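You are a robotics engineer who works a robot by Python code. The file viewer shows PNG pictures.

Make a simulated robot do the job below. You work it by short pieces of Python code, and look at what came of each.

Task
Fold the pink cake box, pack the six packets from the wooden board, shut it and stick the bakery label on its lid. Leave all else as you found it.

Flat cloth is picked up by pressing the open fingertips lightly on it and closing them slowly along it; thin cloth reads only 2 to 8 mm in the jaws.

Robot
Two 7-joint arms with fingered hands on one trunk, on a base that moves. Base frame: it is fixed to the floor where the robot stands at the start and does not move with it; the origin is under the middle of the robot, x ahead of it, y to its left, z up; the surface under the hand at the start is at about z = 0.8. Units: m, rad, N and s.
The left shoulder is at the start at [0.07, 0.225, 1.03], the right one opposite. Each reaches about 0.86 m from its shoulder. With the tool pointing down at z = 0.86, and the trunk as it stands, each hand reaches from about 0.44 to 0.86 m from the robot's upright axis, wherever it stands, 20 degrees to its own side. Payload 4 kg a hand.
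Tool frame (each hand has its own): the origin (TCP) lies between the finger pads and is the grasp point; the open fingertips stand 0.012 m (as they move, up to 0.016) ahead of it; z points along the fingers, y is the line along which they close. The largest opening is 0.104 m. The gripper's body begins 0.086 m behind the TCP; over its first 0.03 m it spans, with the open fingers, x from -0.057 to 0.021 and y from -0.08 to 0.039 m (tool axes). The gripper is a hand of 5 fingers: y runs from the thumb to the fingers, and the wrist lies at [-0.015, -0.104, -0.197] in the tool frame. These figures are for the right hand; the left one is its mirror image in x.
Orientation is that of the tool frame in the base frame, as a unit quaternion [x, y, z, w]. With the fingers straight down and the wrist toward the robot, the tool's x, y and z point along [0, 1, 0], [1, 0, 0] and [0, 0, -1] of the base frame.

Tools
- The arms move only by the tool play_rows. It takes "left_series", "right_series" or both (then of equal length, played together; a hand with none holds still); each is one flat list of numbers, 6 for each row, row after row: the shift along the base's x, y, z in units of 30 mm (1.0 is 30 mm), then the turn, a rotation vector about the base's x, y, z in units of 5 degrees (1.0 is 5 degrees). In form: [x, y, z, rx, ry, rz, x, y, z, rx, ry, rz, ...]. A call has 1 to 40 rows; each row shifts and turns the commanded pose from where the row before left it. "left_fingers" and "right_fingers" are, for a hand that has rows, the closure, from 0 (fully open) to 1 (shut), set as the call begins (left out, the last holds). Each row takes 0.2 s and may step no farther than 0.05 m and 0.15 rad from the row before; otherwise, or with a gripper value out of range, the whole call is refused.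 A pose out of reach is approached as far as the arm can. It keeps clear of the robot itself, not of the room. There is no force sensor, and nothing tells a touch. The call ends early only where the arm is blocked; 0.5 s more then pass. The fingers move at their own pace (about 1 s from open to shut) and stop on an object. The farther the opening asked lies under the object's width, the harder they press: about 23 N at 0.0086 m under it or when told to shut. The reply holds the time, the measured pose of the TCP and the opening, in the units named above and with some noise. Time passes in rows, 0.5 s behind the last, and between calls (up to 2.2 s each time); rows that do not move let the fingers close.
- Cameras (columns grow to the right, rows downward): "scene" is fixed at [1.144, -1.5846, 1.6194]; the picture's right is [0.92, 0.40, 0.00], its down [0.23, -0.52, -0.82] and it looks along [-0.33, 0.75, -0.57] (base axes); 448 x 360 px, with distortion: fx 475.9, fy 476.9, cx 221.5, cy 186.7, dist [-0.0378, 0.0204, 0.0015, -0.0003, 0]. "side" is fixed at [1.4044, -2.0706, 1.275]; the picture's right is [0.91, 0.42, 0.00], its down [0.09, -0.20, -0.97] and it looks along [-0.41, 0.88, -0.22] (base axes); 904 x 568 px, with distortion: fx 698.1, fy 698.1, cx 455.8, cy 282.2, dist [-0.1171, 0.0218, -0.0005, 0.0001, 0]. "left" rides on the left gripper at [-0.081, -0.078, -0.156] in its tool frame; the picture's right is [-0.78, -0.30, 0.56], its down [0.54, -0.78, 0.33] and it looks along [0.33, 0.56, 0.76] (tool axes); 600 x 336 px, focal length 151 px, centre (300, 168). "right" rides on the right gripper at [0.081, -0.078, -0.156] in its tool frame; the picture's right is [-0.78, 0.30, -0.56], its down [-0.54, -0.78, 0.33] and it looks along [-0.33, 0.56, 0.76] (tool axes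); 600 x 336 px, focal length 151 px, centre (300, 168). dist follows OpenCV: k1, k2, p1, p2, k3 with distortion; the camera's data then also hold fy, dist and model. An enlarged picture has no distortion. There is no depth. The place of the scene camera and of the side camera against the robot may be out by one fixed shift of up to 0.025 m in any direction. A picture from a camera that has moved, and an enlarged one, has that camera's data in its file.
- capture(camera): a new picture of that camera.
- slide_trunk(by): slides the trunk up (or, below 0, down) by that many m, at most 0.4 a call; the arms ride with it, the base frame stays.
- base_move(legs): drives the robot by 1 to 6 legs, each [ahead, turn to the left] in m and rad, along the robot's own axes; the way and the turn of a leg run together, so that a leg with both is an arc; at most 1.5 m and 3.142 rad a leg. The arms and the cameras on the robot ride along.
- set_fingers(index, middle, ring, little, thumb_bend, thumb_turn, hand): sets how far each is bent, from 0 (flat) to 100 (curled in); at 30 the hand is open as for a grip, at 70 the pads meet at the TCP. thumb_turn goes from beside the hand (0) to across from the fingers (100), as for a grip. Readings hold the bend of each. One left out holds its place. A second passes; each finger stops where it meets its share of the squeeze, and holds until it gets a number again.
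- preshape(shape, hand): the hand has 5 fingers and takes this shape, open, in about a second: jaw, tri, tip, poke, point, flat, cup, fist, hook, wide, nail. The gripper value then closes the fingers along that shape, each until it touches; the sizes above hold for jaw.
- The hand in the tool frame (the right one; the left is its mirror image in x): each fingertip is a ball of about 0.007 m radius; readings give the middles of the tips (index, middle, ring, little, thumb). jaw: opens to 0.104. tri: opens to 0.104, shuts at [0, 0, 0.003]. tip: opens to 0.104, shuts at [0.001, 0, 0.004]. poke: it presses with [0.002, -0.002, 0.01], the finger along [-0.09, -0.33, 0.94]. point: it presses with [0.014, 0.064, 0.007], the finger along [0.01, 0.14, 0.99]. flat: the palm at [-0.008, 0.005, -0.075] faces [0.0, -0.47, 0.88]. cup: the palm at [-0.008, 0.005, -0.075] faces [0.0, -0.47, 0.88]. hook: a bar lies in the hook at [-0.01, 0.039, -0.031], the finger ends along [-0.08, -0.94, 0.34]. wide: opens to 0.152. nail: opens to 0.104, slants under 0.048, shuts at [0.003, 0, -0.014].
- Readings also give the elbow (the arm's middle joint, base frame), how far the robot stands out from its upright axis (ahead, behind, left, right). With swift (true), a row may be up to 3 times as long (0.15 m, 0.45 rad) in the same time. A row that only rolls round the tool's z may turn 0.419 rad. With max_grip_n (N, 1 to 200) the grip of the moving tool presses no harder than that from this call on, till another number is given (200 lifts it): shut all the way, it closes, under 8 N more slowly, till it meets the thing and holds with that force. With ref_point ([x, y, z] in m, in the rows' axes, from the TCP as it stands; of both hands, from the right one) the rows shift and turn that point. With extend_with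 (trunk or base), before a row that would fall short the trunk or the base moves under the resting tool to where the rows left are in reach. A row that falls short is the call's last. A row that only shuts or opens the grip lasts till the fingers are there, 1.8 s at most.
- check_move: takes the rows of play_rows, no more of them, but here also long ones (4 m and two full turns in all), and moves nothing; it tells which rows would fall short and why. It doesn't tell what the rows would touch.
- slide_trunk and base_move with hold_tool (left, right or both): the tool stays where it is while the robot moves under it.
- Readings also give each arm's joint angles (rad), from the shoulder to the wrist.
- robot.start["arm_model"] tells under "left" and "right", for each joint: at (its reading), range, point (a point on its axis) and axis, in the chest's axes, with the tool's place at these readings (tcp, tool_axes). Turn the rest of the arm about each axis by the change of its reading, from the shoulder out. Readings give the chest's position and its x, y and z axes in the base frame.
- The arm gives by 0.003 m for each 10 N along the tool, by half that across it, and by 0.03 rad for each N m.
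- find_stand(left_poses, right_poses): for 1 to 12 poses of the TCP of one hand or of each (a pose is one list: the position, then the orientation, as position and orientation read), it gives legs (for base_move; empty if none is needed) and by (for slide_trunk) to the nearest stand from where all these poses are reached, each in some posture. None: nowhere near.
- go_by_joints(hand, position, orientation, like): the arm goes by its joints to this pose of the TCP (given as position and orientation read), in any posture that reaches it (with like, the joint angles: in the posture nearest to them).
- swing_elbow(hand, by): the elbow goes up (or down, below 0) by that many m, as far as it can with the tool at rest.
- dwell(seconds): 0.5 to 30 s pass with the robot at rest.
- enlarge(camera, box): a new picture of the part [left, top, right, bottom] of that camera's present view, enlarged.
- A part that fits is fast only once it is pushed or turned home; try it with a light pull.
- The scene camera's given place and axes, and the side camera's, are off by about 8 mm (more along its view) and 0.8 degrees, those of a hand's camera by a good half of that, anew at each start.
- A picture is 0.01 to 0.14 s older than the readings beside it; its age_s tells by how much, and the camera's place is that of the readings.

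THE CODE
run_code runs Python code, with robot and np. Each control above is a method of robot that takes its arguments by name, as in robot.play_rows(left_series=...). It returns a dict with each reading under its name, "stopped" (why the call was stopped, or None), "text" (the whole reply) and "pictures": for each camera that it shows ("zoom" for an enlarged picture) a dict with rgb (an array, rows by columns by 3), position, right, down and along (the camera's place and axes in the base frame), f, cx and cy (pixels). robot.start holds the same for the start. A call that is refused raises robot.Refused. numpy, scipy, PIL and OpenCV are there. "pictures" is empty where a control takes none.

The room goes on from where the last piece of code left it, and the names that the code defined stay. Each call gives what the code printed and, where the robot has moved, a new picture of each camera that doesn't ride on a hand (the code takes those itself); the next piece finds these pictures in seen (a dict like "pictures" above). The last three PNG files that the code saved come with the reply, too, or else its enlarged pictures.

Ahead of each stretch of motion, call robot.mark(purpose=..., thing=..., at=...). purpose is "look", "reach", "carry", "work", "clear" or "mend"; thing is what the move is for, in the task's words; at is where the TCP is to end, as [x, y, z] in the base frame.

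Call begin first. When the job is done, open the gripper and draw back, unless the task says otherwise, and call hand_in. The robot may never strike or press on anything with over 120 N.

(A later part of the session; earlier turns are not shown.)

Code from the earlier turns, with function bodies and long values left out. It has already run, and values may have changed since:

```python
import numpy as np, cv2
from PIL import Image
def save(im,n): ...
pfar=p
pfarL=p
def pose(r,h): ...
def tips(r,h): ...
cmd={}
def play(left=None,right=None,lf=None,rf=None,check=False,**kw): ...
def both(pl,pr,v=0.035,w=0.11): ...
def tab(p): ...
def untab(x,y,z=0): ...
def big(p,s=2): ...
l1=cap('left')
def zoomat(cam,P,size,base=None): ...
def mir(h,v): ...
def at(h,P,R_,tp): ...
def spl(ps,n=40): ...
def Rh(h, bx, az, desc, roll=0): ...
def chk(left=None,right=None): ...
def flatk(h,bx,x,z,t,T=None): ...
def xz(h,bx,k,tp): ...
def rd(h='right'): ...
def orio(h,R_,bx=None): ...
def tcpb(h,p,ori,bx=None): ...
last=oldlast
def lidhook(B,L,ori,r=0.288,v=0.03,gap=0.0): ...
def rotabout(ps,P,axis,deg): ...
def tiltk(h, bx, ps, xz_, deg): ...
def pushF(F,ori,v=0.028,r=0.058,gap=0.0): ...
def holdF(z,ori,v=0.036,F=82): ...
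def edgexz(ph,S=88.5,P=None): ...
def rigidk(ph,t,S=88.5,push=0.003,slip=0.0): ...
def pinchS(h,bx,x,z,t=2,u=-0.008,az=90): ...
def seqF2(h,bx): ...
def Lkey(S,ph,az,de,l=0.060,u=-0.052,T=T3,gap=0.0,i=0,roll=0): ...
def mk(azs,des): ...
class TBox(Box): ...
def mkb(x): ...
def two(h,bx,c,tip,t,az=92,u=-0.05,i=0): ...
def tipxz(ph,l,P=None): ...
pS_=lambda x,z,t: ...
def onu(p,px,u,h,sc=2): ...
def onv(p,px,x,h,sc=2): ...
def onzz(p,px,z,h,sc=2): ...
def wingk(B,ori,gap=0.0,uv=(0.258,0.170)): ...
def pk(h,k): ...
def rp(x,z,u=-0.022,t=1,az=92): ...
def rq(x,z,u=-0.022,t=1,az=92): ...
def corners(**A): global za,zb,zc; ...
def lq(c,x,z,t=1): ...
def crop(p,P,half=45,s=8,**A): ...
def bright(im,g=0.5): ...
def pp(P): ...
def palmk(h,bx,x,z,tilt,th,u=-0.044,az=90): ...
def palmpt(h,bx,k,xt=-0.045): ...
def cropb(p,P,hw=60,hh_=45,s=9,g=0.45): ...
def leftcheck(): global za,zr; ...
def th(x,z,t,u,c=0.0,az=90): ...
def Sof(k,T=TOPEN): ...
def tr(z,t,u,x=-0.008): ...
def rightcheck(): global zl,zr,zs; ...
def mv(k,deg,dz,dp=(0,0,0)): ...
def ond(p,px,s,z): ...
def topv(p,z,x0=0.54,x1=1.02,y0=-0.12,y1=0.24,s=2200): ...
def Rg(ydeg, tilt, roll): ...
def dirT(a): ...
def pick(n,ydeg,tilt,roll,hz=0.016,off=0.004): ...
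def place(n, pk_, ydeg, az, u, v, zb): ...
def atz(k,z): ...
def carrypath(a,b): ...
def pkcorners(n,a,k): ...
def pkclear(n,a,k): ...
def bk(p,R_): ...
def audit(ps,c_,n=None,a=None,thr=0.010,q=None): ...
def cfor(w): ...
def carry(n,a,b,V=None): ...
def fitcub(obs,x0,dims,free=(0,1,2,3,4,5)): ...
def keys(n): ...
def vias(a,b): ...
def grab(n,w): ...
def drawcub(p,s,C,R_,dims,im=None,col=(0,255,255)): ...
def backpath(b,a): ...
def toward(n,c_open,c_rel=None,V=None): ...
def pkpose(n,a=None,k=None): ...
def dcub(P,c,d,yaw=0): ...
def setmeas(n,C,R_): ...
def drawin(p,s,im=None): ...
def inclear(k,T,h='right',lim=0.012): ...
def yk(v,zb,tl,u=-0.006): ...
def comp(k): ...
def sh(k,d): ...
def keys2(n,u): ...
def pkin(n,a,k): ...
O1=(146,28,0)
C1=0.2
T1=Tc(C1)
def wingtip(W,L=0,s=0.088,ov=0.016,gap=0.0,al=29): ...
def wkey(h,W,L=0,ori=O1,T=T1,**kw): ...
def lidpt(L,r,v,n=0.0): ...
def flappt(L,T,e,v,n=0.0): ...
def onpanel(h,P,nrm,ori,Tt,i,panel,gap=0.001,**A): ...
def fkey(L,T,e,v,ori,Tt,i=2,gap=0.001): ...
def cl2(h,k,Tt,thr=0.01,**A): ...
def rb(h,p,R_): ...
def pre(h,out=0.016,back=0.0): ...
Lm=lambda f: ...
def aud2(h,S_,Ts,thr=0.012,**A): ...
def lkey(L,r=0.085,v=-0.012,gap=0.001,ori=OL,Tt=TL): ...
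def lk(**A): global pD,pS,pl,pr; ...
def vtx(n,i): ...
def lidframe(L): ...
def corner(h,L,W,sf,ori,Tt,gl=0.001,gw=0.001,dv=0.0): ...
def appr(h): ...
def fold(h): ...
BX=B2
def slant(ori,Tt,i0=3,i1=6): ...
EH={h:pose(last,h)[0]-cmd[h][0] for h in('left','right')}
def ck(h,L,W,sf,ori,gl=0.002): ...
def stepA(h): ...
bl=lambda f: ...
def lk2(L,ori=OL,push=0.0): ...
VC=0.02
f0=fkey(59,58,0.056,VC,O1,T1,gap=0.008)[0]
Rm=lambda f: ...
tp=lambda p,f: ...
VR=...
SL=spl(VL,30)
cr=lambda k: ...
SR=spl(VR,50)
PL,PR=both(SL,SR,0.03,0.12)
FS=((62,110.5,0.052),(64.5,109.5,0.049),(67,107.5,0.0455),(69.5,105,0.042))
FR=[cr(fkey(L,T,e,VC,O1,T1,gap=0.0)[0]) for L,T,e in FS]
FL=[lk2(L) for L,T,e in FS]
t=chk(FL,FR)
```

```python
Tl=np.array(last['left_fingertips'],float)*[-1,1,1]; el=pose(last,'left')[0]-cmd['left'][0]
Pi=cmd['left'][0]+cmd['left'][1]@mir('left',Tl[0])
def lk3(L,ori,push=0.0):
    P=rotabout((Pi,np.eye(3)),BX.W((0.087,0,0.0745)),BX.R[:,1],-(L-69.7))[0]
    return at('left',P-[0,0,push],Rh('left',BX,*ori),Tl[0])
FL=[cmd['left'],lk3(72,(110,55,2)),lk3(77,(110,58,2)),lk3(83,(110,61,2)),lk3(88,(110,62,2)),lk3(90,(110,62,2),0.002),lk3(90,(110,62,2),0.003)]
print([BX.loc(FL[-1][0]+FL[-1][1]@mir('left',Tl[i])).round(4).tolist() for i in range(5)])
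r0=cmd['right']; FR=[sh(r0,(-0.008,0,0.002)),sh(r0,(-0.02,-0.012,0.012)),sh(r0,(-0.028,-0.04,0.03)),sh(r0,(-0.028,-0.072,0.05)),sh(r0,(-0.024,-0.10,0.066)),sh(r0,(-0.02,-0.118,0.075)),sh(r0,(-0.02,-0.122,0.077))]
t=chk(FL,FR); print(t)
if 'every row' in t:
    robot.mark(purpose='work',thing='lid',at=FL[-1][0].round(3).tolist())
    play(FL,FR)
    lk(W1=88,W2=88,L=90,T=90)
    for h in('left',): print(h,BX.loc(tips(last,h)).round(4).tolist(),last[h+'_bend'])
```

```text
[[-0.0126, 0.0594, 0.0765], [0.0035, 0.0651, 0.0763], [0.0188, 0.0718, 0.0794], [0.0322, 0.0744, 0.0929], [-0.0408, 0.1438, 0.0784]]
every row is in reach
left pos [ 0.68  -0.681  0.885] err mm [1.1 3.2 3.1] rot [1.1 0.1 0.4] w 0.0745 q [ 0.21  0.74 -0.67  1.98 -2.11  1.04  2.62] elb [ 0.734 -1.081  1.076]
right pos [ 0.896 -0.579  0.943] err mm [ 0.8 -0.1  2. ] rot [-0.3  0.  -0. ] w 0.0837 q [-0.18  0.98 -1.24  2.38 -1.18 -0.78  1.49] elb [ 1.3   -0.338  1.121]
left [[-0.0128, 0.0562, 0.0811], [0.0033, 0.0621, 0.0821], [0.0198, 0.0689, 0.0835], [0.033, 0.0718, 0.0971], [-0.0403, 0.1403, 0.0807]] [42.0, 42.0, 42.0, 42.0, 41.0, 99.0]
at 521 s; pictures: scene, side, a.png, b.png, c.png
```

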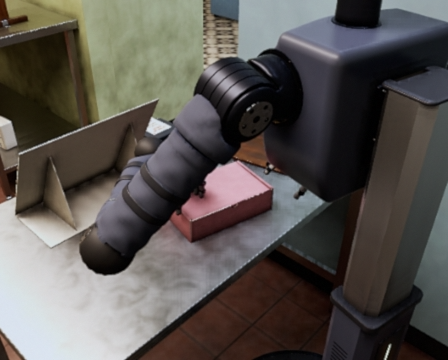

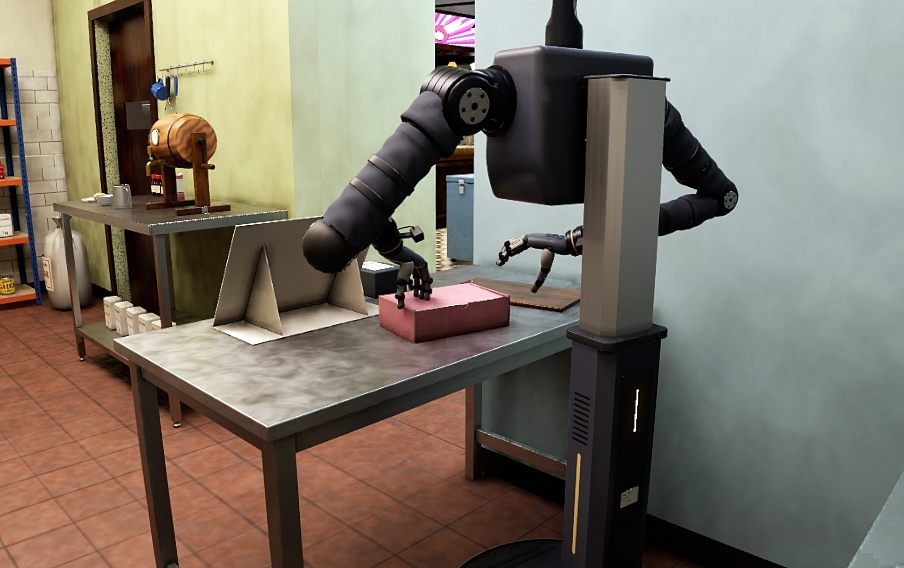

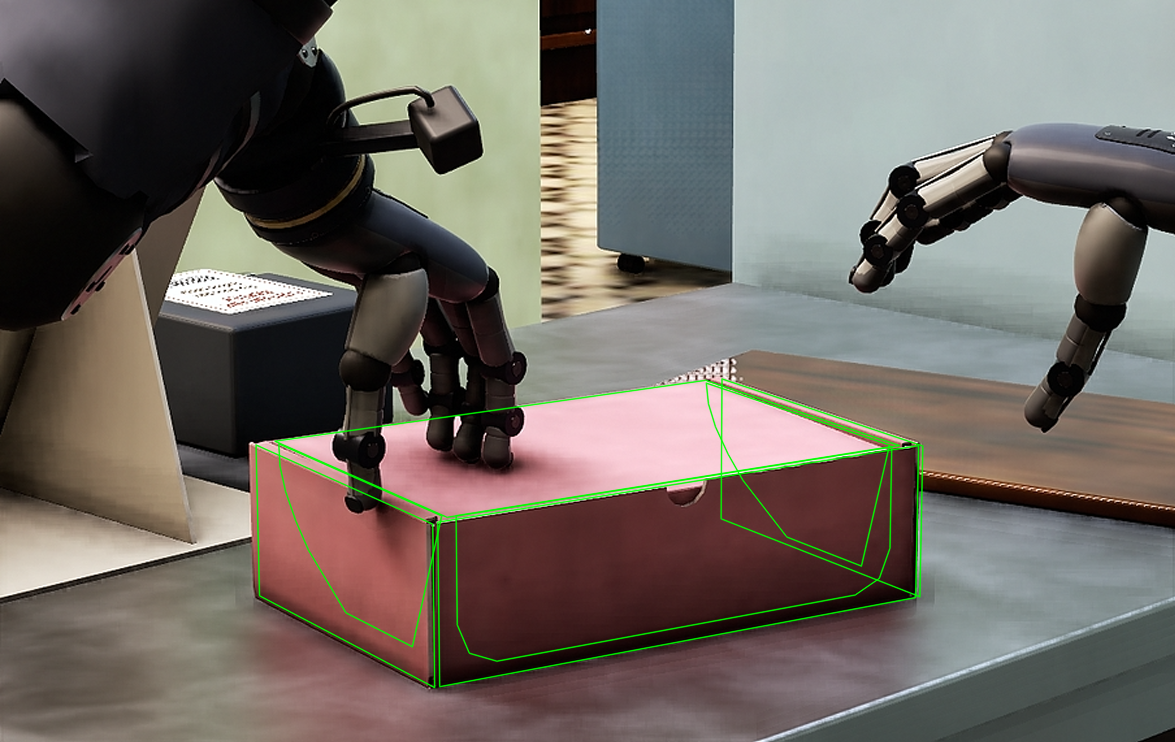

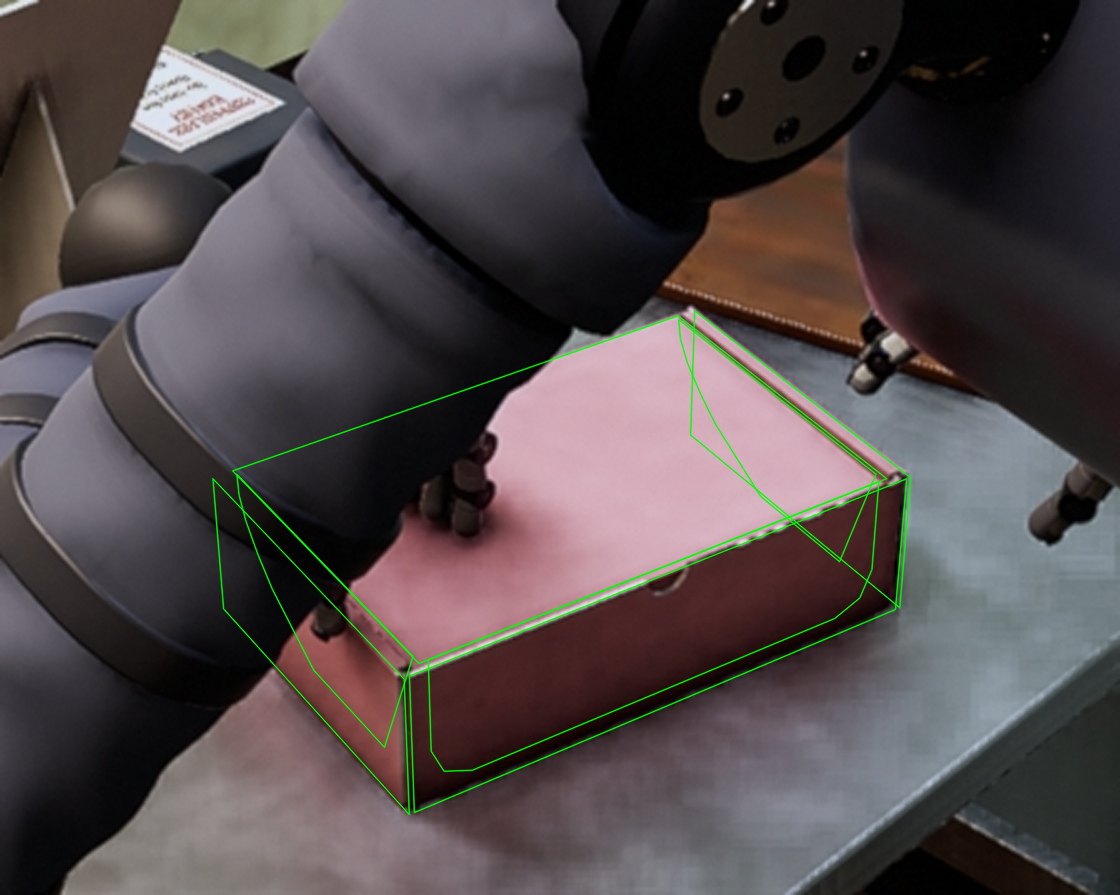

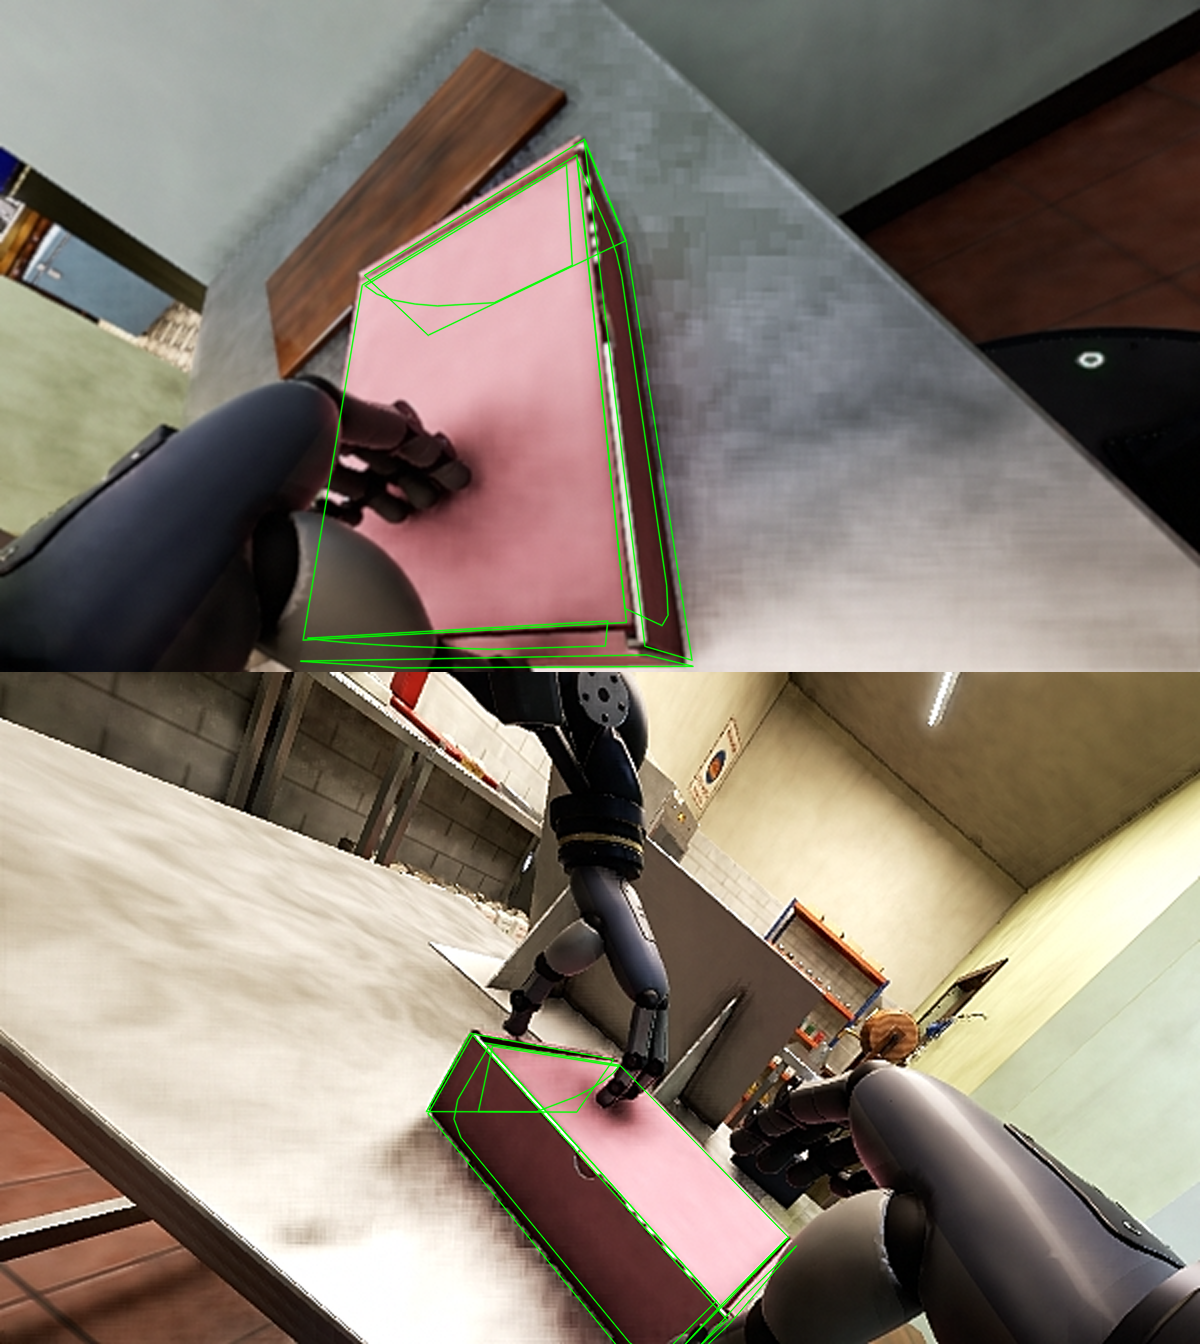

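```python
l0=cmd['left']; z0=BX.loc(tips(last,'left'))[:2,2]
play([sh(l0,(0,0.001,-0.0025))],None); z1=BX.loc(tips(last,'left'))[:2,2]; print(z0,z1)
robot.mark(purpose='clear',thing='lid',at=sh(l0,(-0.02,0.03,0.085))[0].round(3).tolist())
play([sh(l0,(0,0.001,0.004)),sh(l0,(-0.002,0.004,0.022)),sh(l0,(-0.008,0.014,0.05)),sh(l0,(-0.016,0.025,0.075)),sh(l0,(-0.02,0.03,0.085))],None)
pD=zoomat('side',BX.W((0.0,0,0.06)),0.42); save(pD['rgb'],'a')
pS=zoomat('scene',BX.W((0.0,0,0.06)),0.42); save(big(pS,2.5),'b')
pr=zoomat('right',BX.W((-0.03,0,0.07)),0.3); pl=zoomat('left',BX.W((-0.03,0,0.07)),0.4); save(np.vstack([big(pl,2),big(pr,2)]),'c')
```

```text
left pos [ 0.68  -0.68   0.885] err mm [1.1 4.2 5.7] rot [1.5 0.2 0.5] w 0.0745 q [ 0.2   0.74 -0.67  1.98 -2.11  1.03  2.62] elb [ 0.736 -1.083  1.077]
[0.081 0.082] [0.081 0.081]
left pos [ 0.68  -0.72   0.969] err mm [ 0.7 -0.6  1.5] rot [0.2 0.  0.3] w 0.0747 q [ 0.23  0.92 -0.55  2.21 -1.96  1.15  2.74] elb [ 0.718 -1.12   1.12 ]
at 523 s; pictures: scene, side, a.png, b.png, c.png
```

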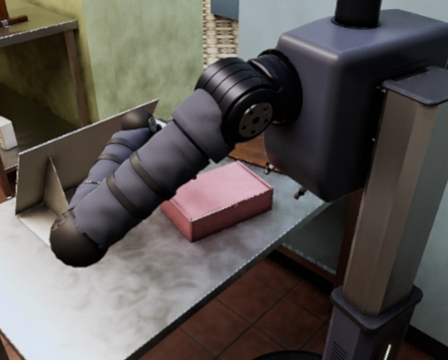

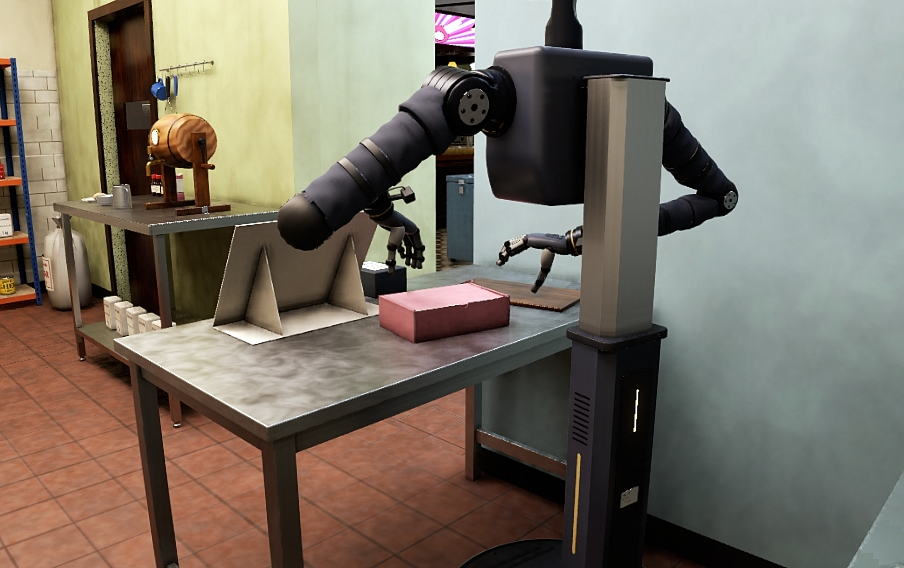

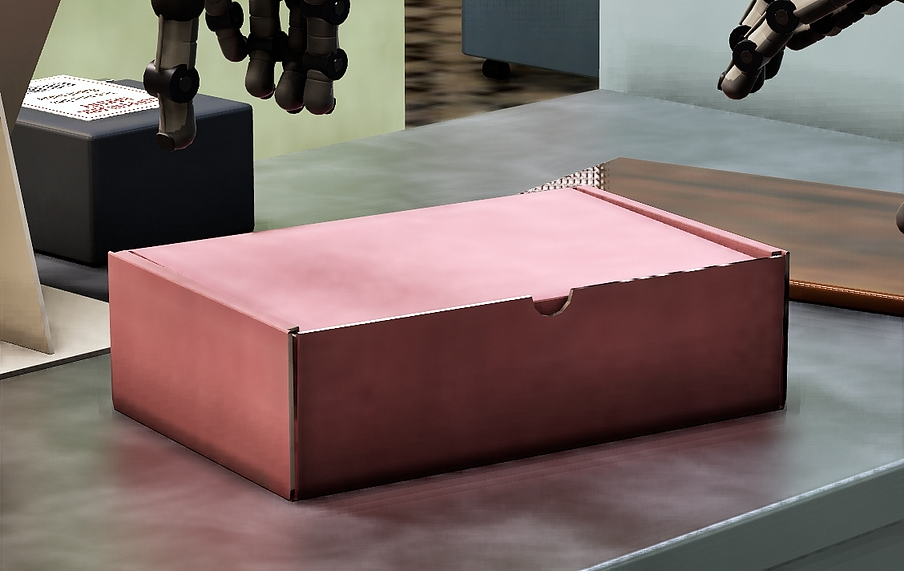

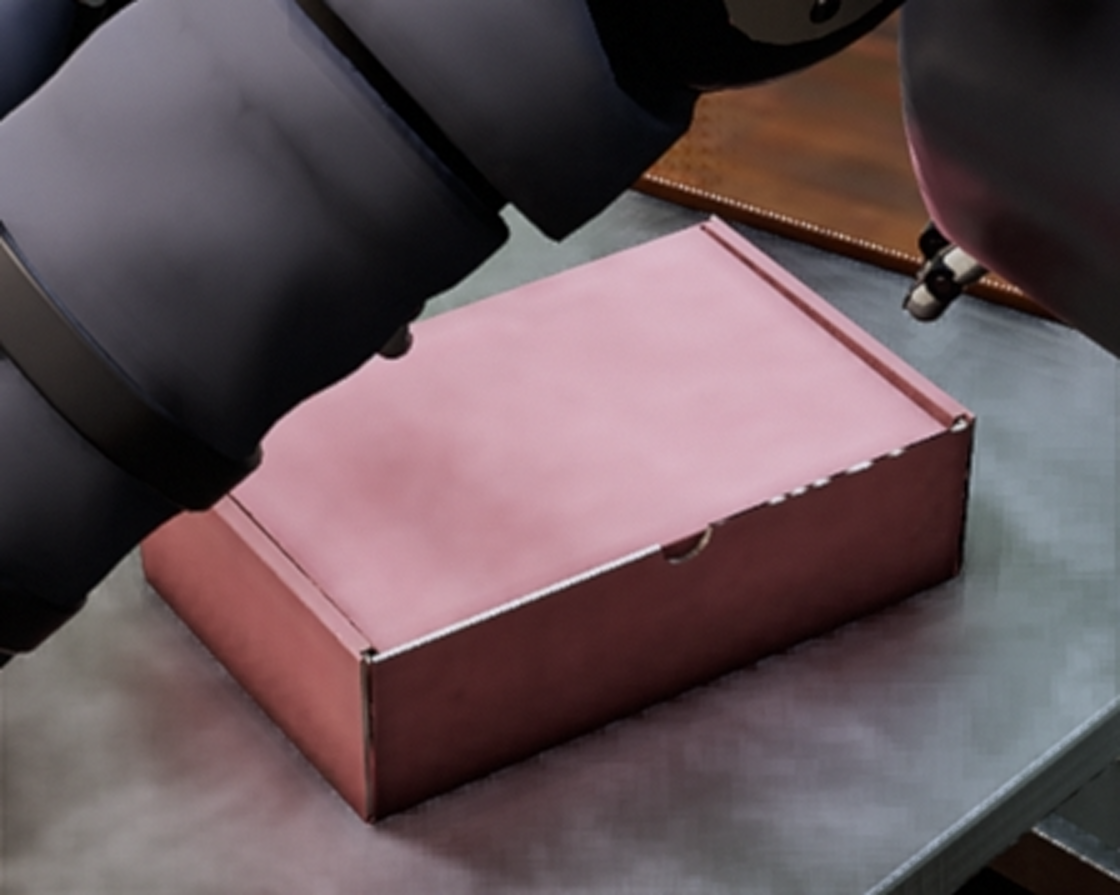

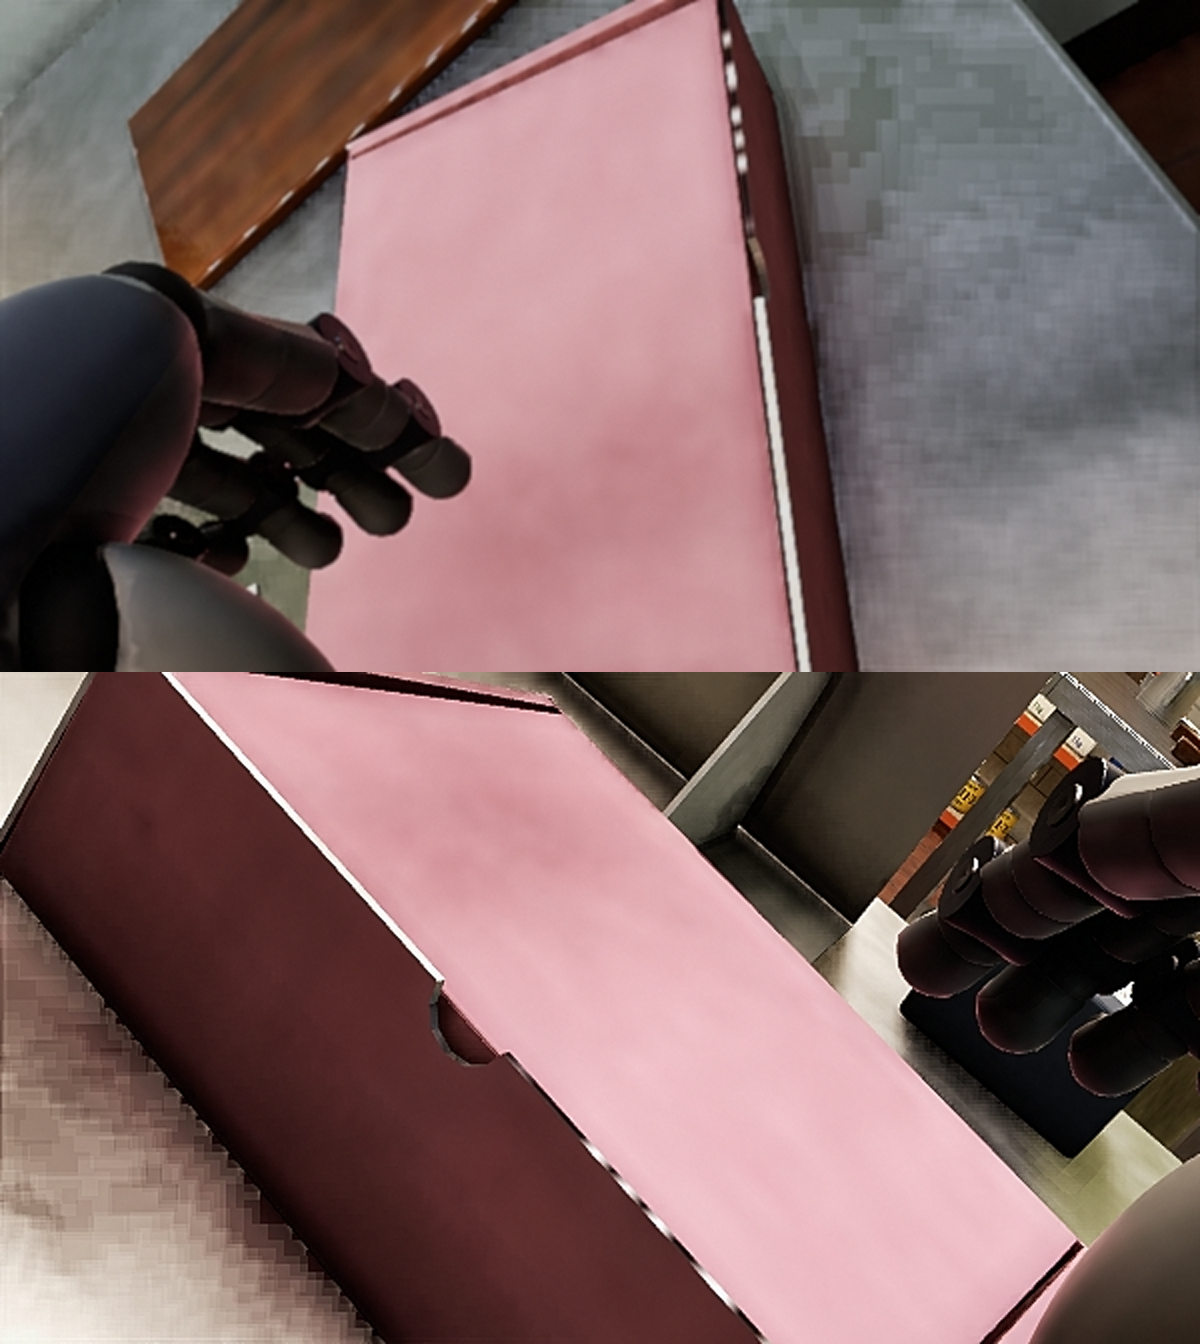

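```python
BX.A.update(L=90.5,T=90,W1=88,W2=88)
pics=[(k,v['rgb'].shape,np.round(tab(v['position']),2).tolist(),round(float(v['position'][2]),2),round(v['f'])) for k,v in list(globals().items()) if isinstance(v,dict) and 'rgb' in v and 'position' in v]
for p_ in pics: print(p_)
import os; print(sorted(os.listdir('.'))[:60]); print(list(robot.start['pictures'].keys()))
PLb=np.array(untab(0.45,-0.2,0.87))
zs=zoomat('side',PLb,0.2); zc=zoomat('scene',PLb,0.2); zl=zoomat('left',PLb,0.25)
save(zs['rgb'],'a'); save(big(zc,2),'b'); save(big(zl,2),'c')
print({k:last[k] for k in last if 'stand' in k or 'out' in k or 'chest' in k})
```

```text
('p', (336, 600, 3), [0.93, -0.59], 1.07, 362)
('z2', (571, 904, 3), [2.01, -1.47], 1.28, 4182)
('z3', (336, 600, 3), [0.96, -0.18], 1.12, 904)
('za', (571, 904, 3), [2.01, -1.47], 1.28, 4162)
('pfar', (336, 600, 3), [0.4, -0.27], 1.25, 260)
('pfarL', (336, 600, 3), [0.55, 0.04], 1.22, 476)
('hA', (571, 904, 3), [2.01, -1.49], 1.27, 3379)
('hB', (571, 904, 3), [2.01, -1.49], 1.27, 3738)
('hC', (358, 448, 3), [1.6, -1.12], 1.62, 918)
('zc', (358, 448, 3), [1.6, -1.09], 1.63, 1708)
('pr', (336, 600, 3), [1.21, -0.28], 1.03, 694)
('pl', (336, 600, 3), [0.97, -0.52], 1.12, 473)
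('l1', (336, 600, 3), [0.24, -0.37], 1.07, 151)
('r1', (336, 600, 3), [-0.27, -0.39], 1.25, 151)
('l2', (336, 600, 3), [1.33, -1.09], 1.07, 151)
('r2', (336, 600, 3), [1.42, -1.59], 1.25, 151)
('hD', (571, 904, 3), [2.01, -1.49], 1.27, 3504)
('l3', (336, 600, 3), [1.15, -0.65], 1.07, 151)
('r3', (336, 600, 3), [1.09, -0.18], 1.22, 151)
('hE', (358, 448, 3), [1.6, -1.12], 1.62, 2502)
('hF', (358, 448, 3), [1.6, -1.12], 1.62, 2499)
('hG', (571, 904, 3), [2.01, -1.49], 1.27, 4177)
('pS', (358, 448, 3), [1.6, -1.09], 1.63, 1399)
('p1', (571, 904, 3), [2.01, -1.47], 1.28, 4144)
('pD', (571, 904, 3), [2.01, -1.47], 1.28, 3610)
('pS1', (358, 448, 3), [1.6, -1.09], 1.63, 629)
('pD52', (571, 904, 3), [2.01, -1.47], 1.28, 1714)
('pD2', (571, 904, 3), [2.01, -1.47], 1.28, 4155)
('pl2', (336, 600, 3), [1.17, -0.32], 0.96, 375)
('z', (336, 600, 3), [0.98, -0.22], 0.97, 281)
('z3_', (336, 600, 3), [1.09, -0.11], 0.96, 338)
('pr2', (336, 600, 3), [1.1, -0.14], 0.98, 338)
('pz', (571, 904, 3), [2.01, -1.47], 1.28, 4155)
('pz2', (336, 600, 3), [1.09, -0.14], 0.98, 804)
('pA', (571, 904, 3), [2.01, -1.47], 1.28, 4192)
('pB', (571, 904, 3), [2.01, -1.47], 1.28, 4189)
('pC', (571, 904, 3), [2.01, -1.47], 1.28, 4189)
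('pz3', (336, 600, 3), [1.09, -0.14], 0.98, 904)
('zr', (336, 600, 3), [1.03, 0.02], 1.1, 399)
('zl', (336, 600, 3), [0.92, -0.61], 0.99, 298)
('zr2', (336, 600, 3), [1.09, -0.12], 1.04, 904)
('zs', (571, 904, 3), [2.01, -1.47], 1.28, 4158)
('zr3', (336, 600, 3), [1.09, -0.12], 1.04, 904)
('zl2', (336, 600, 3), [1.11, -0.6], 0.97, 904)
('zY', (336, 600, 3), [0.86, 0.06], 0.97, 266)
('zR', (336, 600, 3), [0.86, 0.06], 0.97, 633)
('pl0', (336, 600, 3), [1.03, -0.53], 0.95, 230)
('pr0', (336, 600, 3), [1.11, -0.2], 0.95, 230)
('z4', (336, 600, 3), [0.89, -0.48], 1.12, 904)
('z5', (358, 448, 3), [1.6, -1.09], 1.63, 2844)
('z6', (358, 448, 3), [1.6, -1.09], 1.63, 2839)
['.link', '.mark', '.new', '.shown', 'a.png', 'a.png.png', 'b.png', 'c.png', 'left.png', 'now.json', 'pics', 'printed.txt', 'r1.png', 'r2.png', 'r3.png', 'right.png', 'z1.png', 'z2.png', 'z3.png', 'za.png', 'zb.png', 'zc.png']
['scene', 'right', 'left', 'side']
{"left joints allow a turn about the tool's z of": [5.236, -0.698], 'stands out': [0.439, 0.27, 0.562, 0.558], 'chest position': [1.0807, -0.7765, 1.3185], 'chest axes': [[-0.8544, 0.5197, 0.0], [-0.5197, -0.8544, 0.0001], [0.0, 0.0, 1.0]]}
at 523 s; pictures: a.png, b.png, c.png
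```

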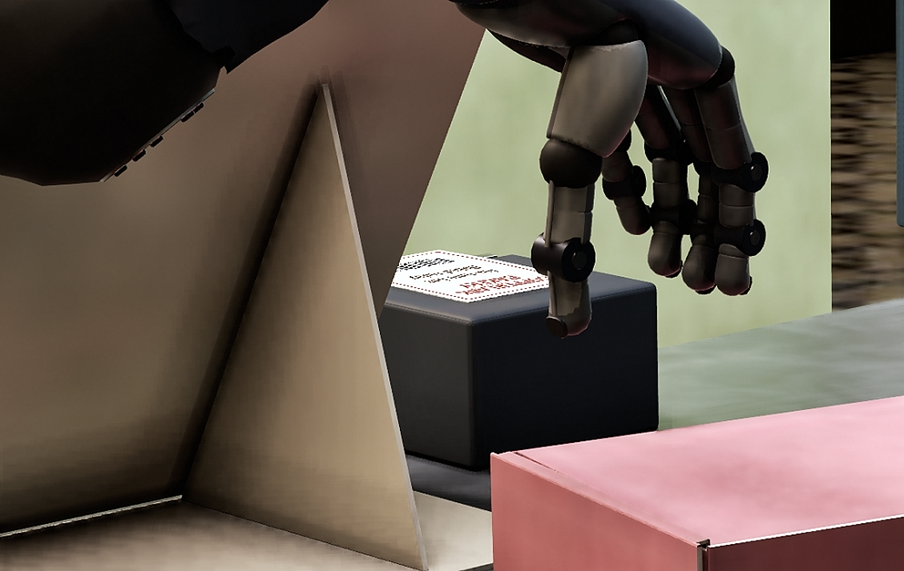

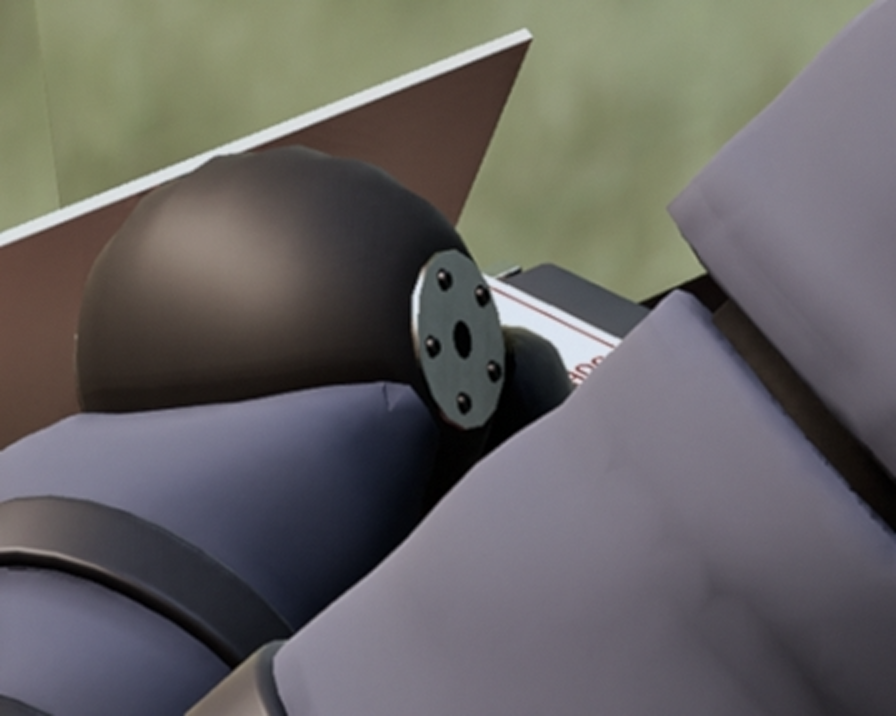

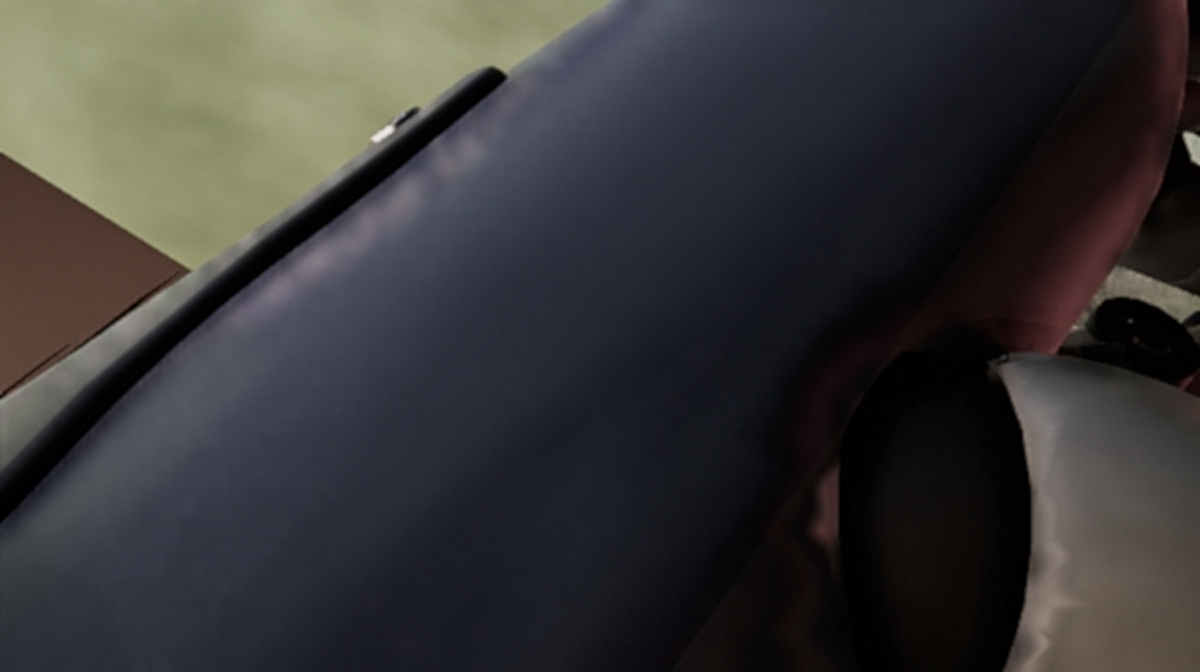

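```python
st=robot.start['pictures']
save(np.vstack([big(st['left'],2),big(st['right'],2)]),'a')
save(np.vstack([big(pfar,2),big(pfarL,2)]),'b')
save(st['side']['rgb'],'c')
print(os.listdir('pics')[:20],len(os.listdir('pics')))
for k in ('left','right'): print(k,tab(st[k]['position']),st[k]['position'][2])
```

```text
['1353_scene.png', '987_side.png', '669_zoom.json', '011_zoom.png', '1313_zoom.json', '171_side.png', '932_side.png', '001_scene.png', '643_side.png', '624_zoom.json', '831_zoom.json', '1262_side.json', '1230_left.png', '627_left.png', '816_side.json', '687_left.png', '807_side.png', '137_side.png', '176_zoom.json', '321_scene.png'] 2284
left [0.548 0.042] 1.2249
right [ 0.396 -0.266] 1.2523
at 523 s; pictures: a.png, b.png, c.png
```

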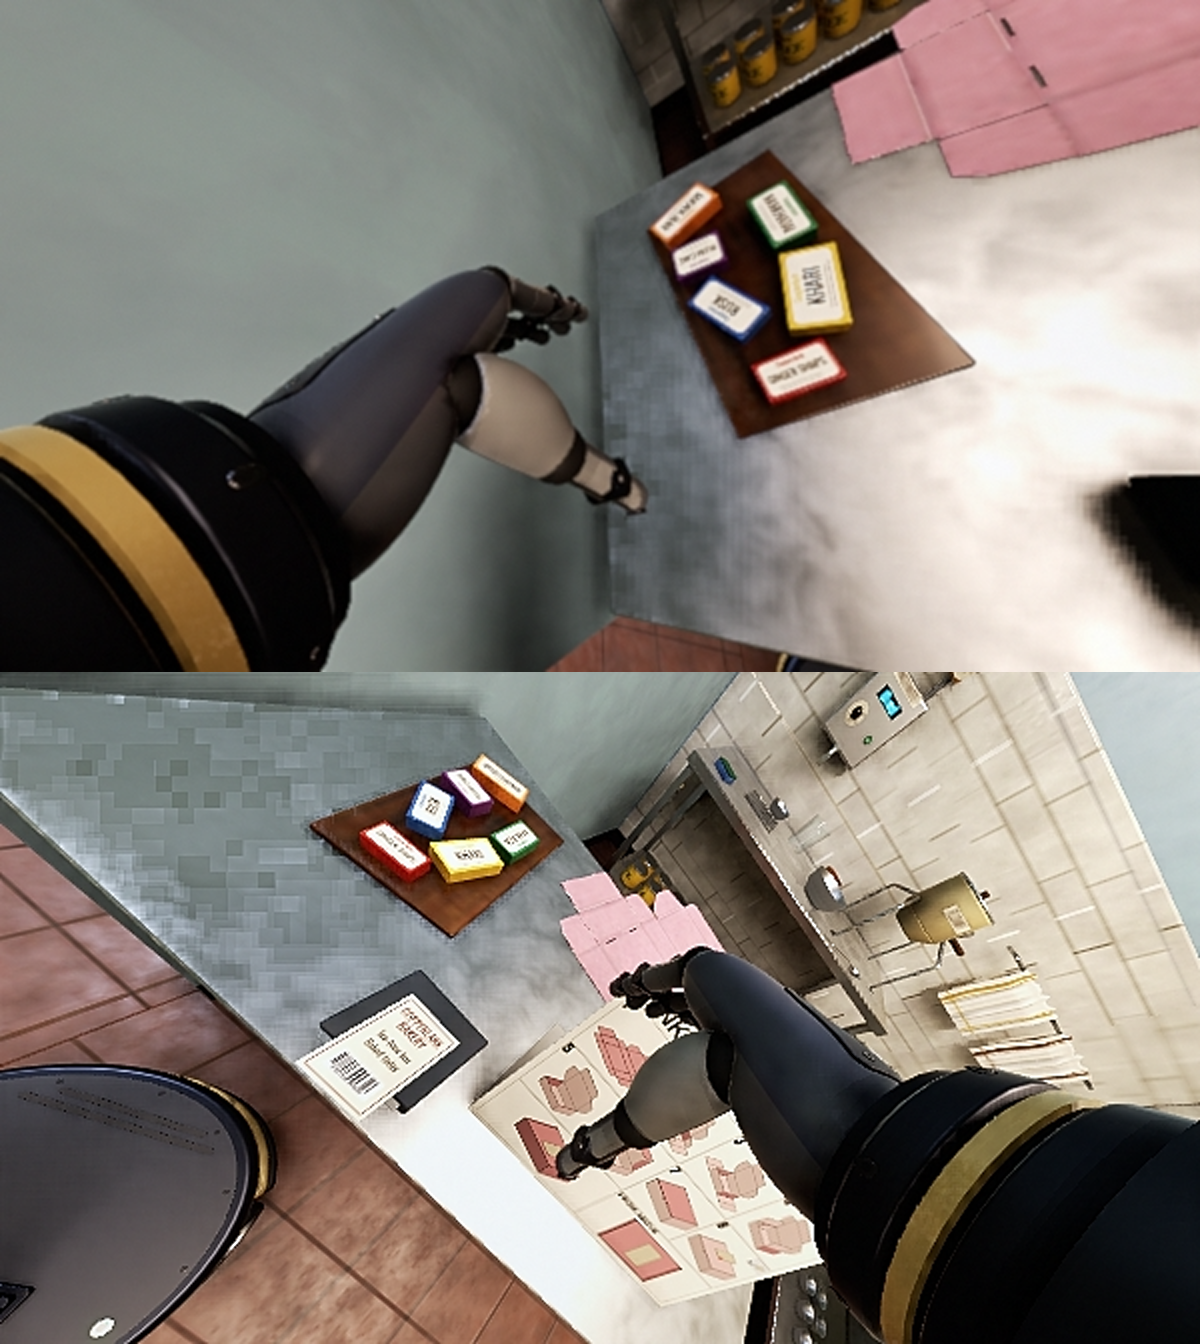

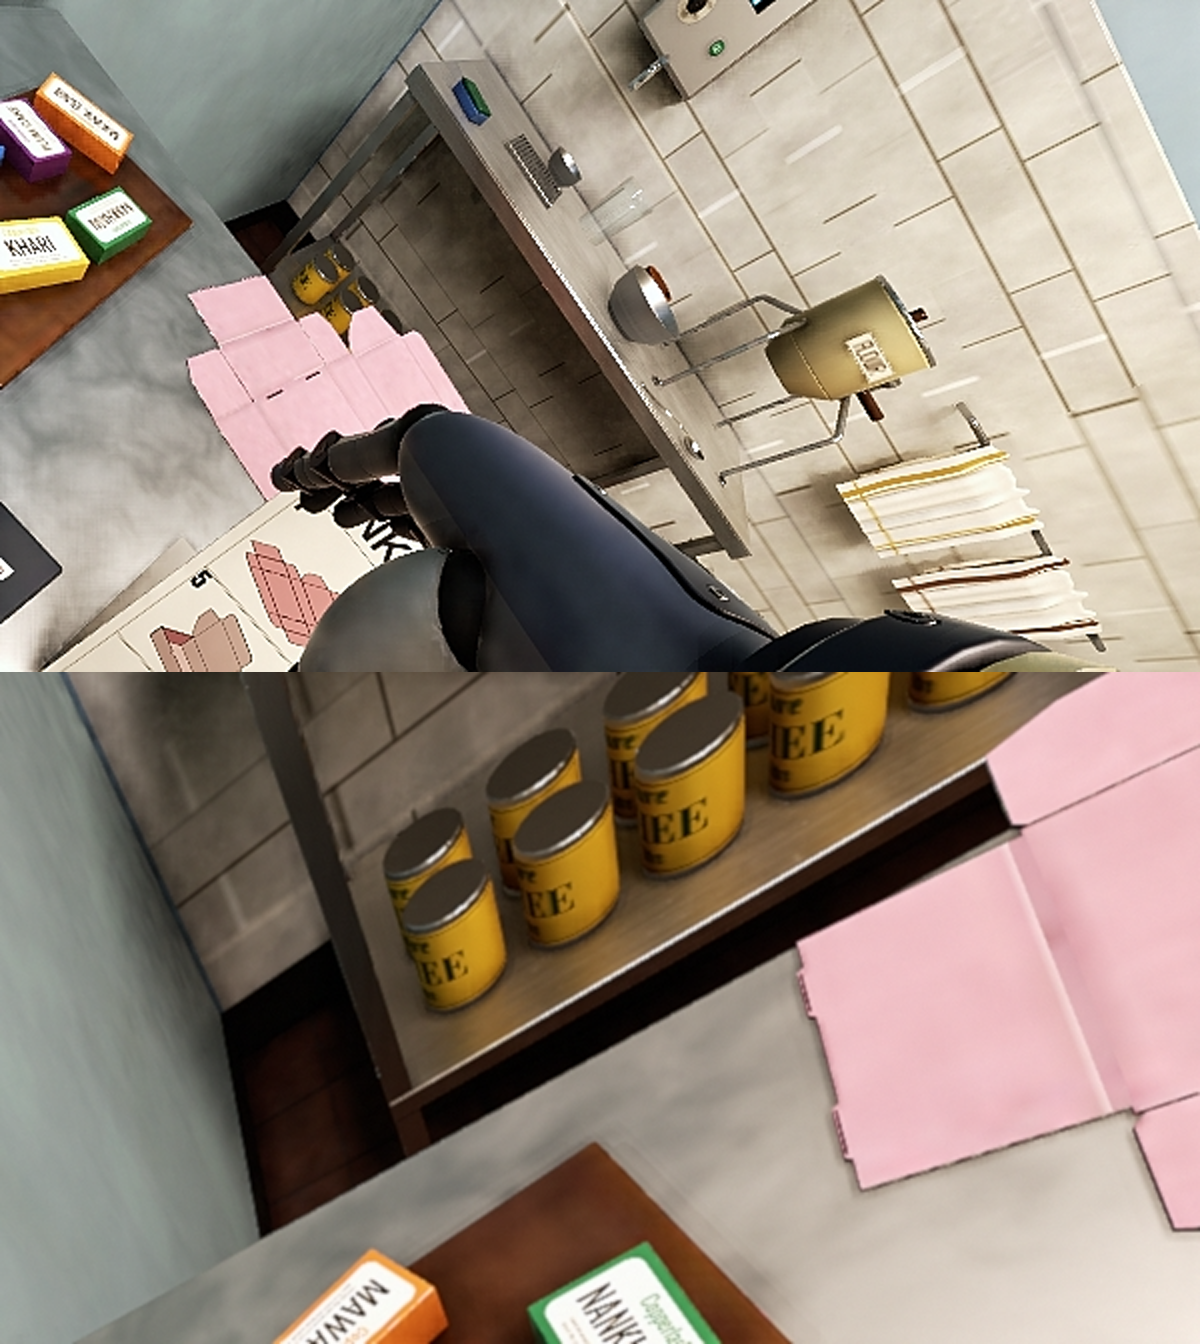

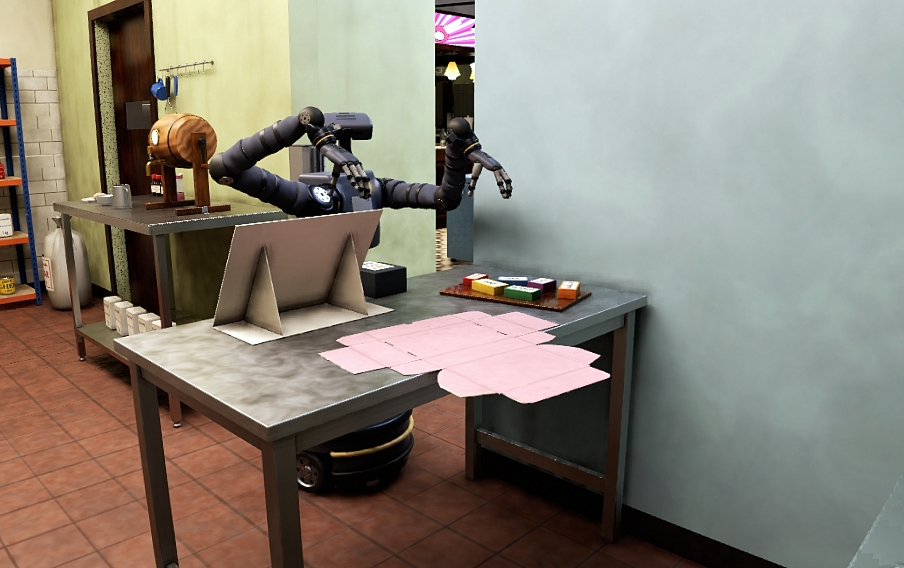

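View /tmp

```text
4.0K	/tmp
```

```python
import json,glob
fs=sorted([f for f in os.listdir('pics') if f.endswith('zoom.png')],key=lambda f:int(f.split('_')[0]))[:30]
th=[]
for f in fs:
    im=np.array(Image.open('pics/'+f).convert('RGB')); im=cv2.resize(im,(280,170)); cv2.putText(im,f.split('_')[0],(5,22),0,0.7,(0,255,0),2); th.append(im)
save(np.vstack([np.hstack(th[i:i+5]) for i in range(0,30,5)]),'a')
print(json.load(open('pics/'+fs[0].replace('.png','.json'))))
```

```text
{'position': [0.2869, -0.3812, 1.2523], 'right': [0.2969, -0.7765, 0.5558], 'down': [-0.7771, -0.5347, -0.332], 'along': [0.555, -0.3334, -0.7621], 'f': 281.2, 'cx': 244.0, 'cy': 33.6, 'age_s': 0.027}
at 523 s; pictures: a.png
```

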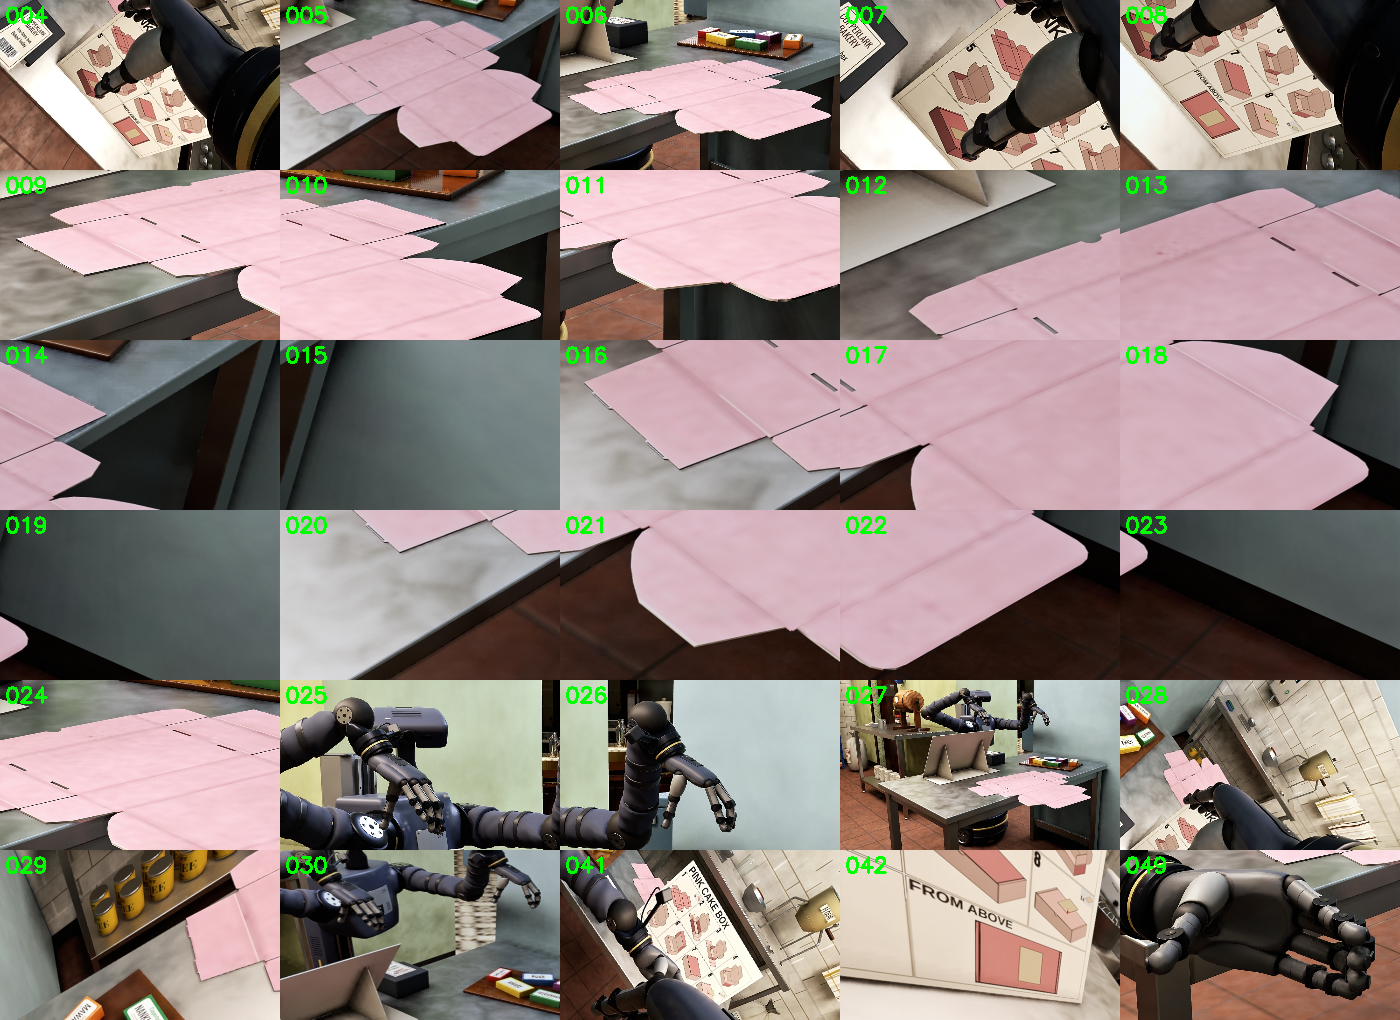

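```python
def ld(n):
    f=glob.glob('pics/%03d_*.png'%n)[0]; d=json.load(open(f.replace('.png','.json'))); d={k:(np.array(v) if isinstance(v,list) else v) for k,v in d.items()}; d['rgb']=np.array(Image.open(f).convert('RGB')); return d
save(np.vstack([big(ld(42),2),big(ld(41),2)]),'a'); save(np.vstack([big(ld(7),2),big(ld(8),2)]),'b'); save(np.vstack([big(ld(4),2),big(l1,2)]),'c')
```

```text
at 523 s; pictures: a.png, b.png, c.png
```

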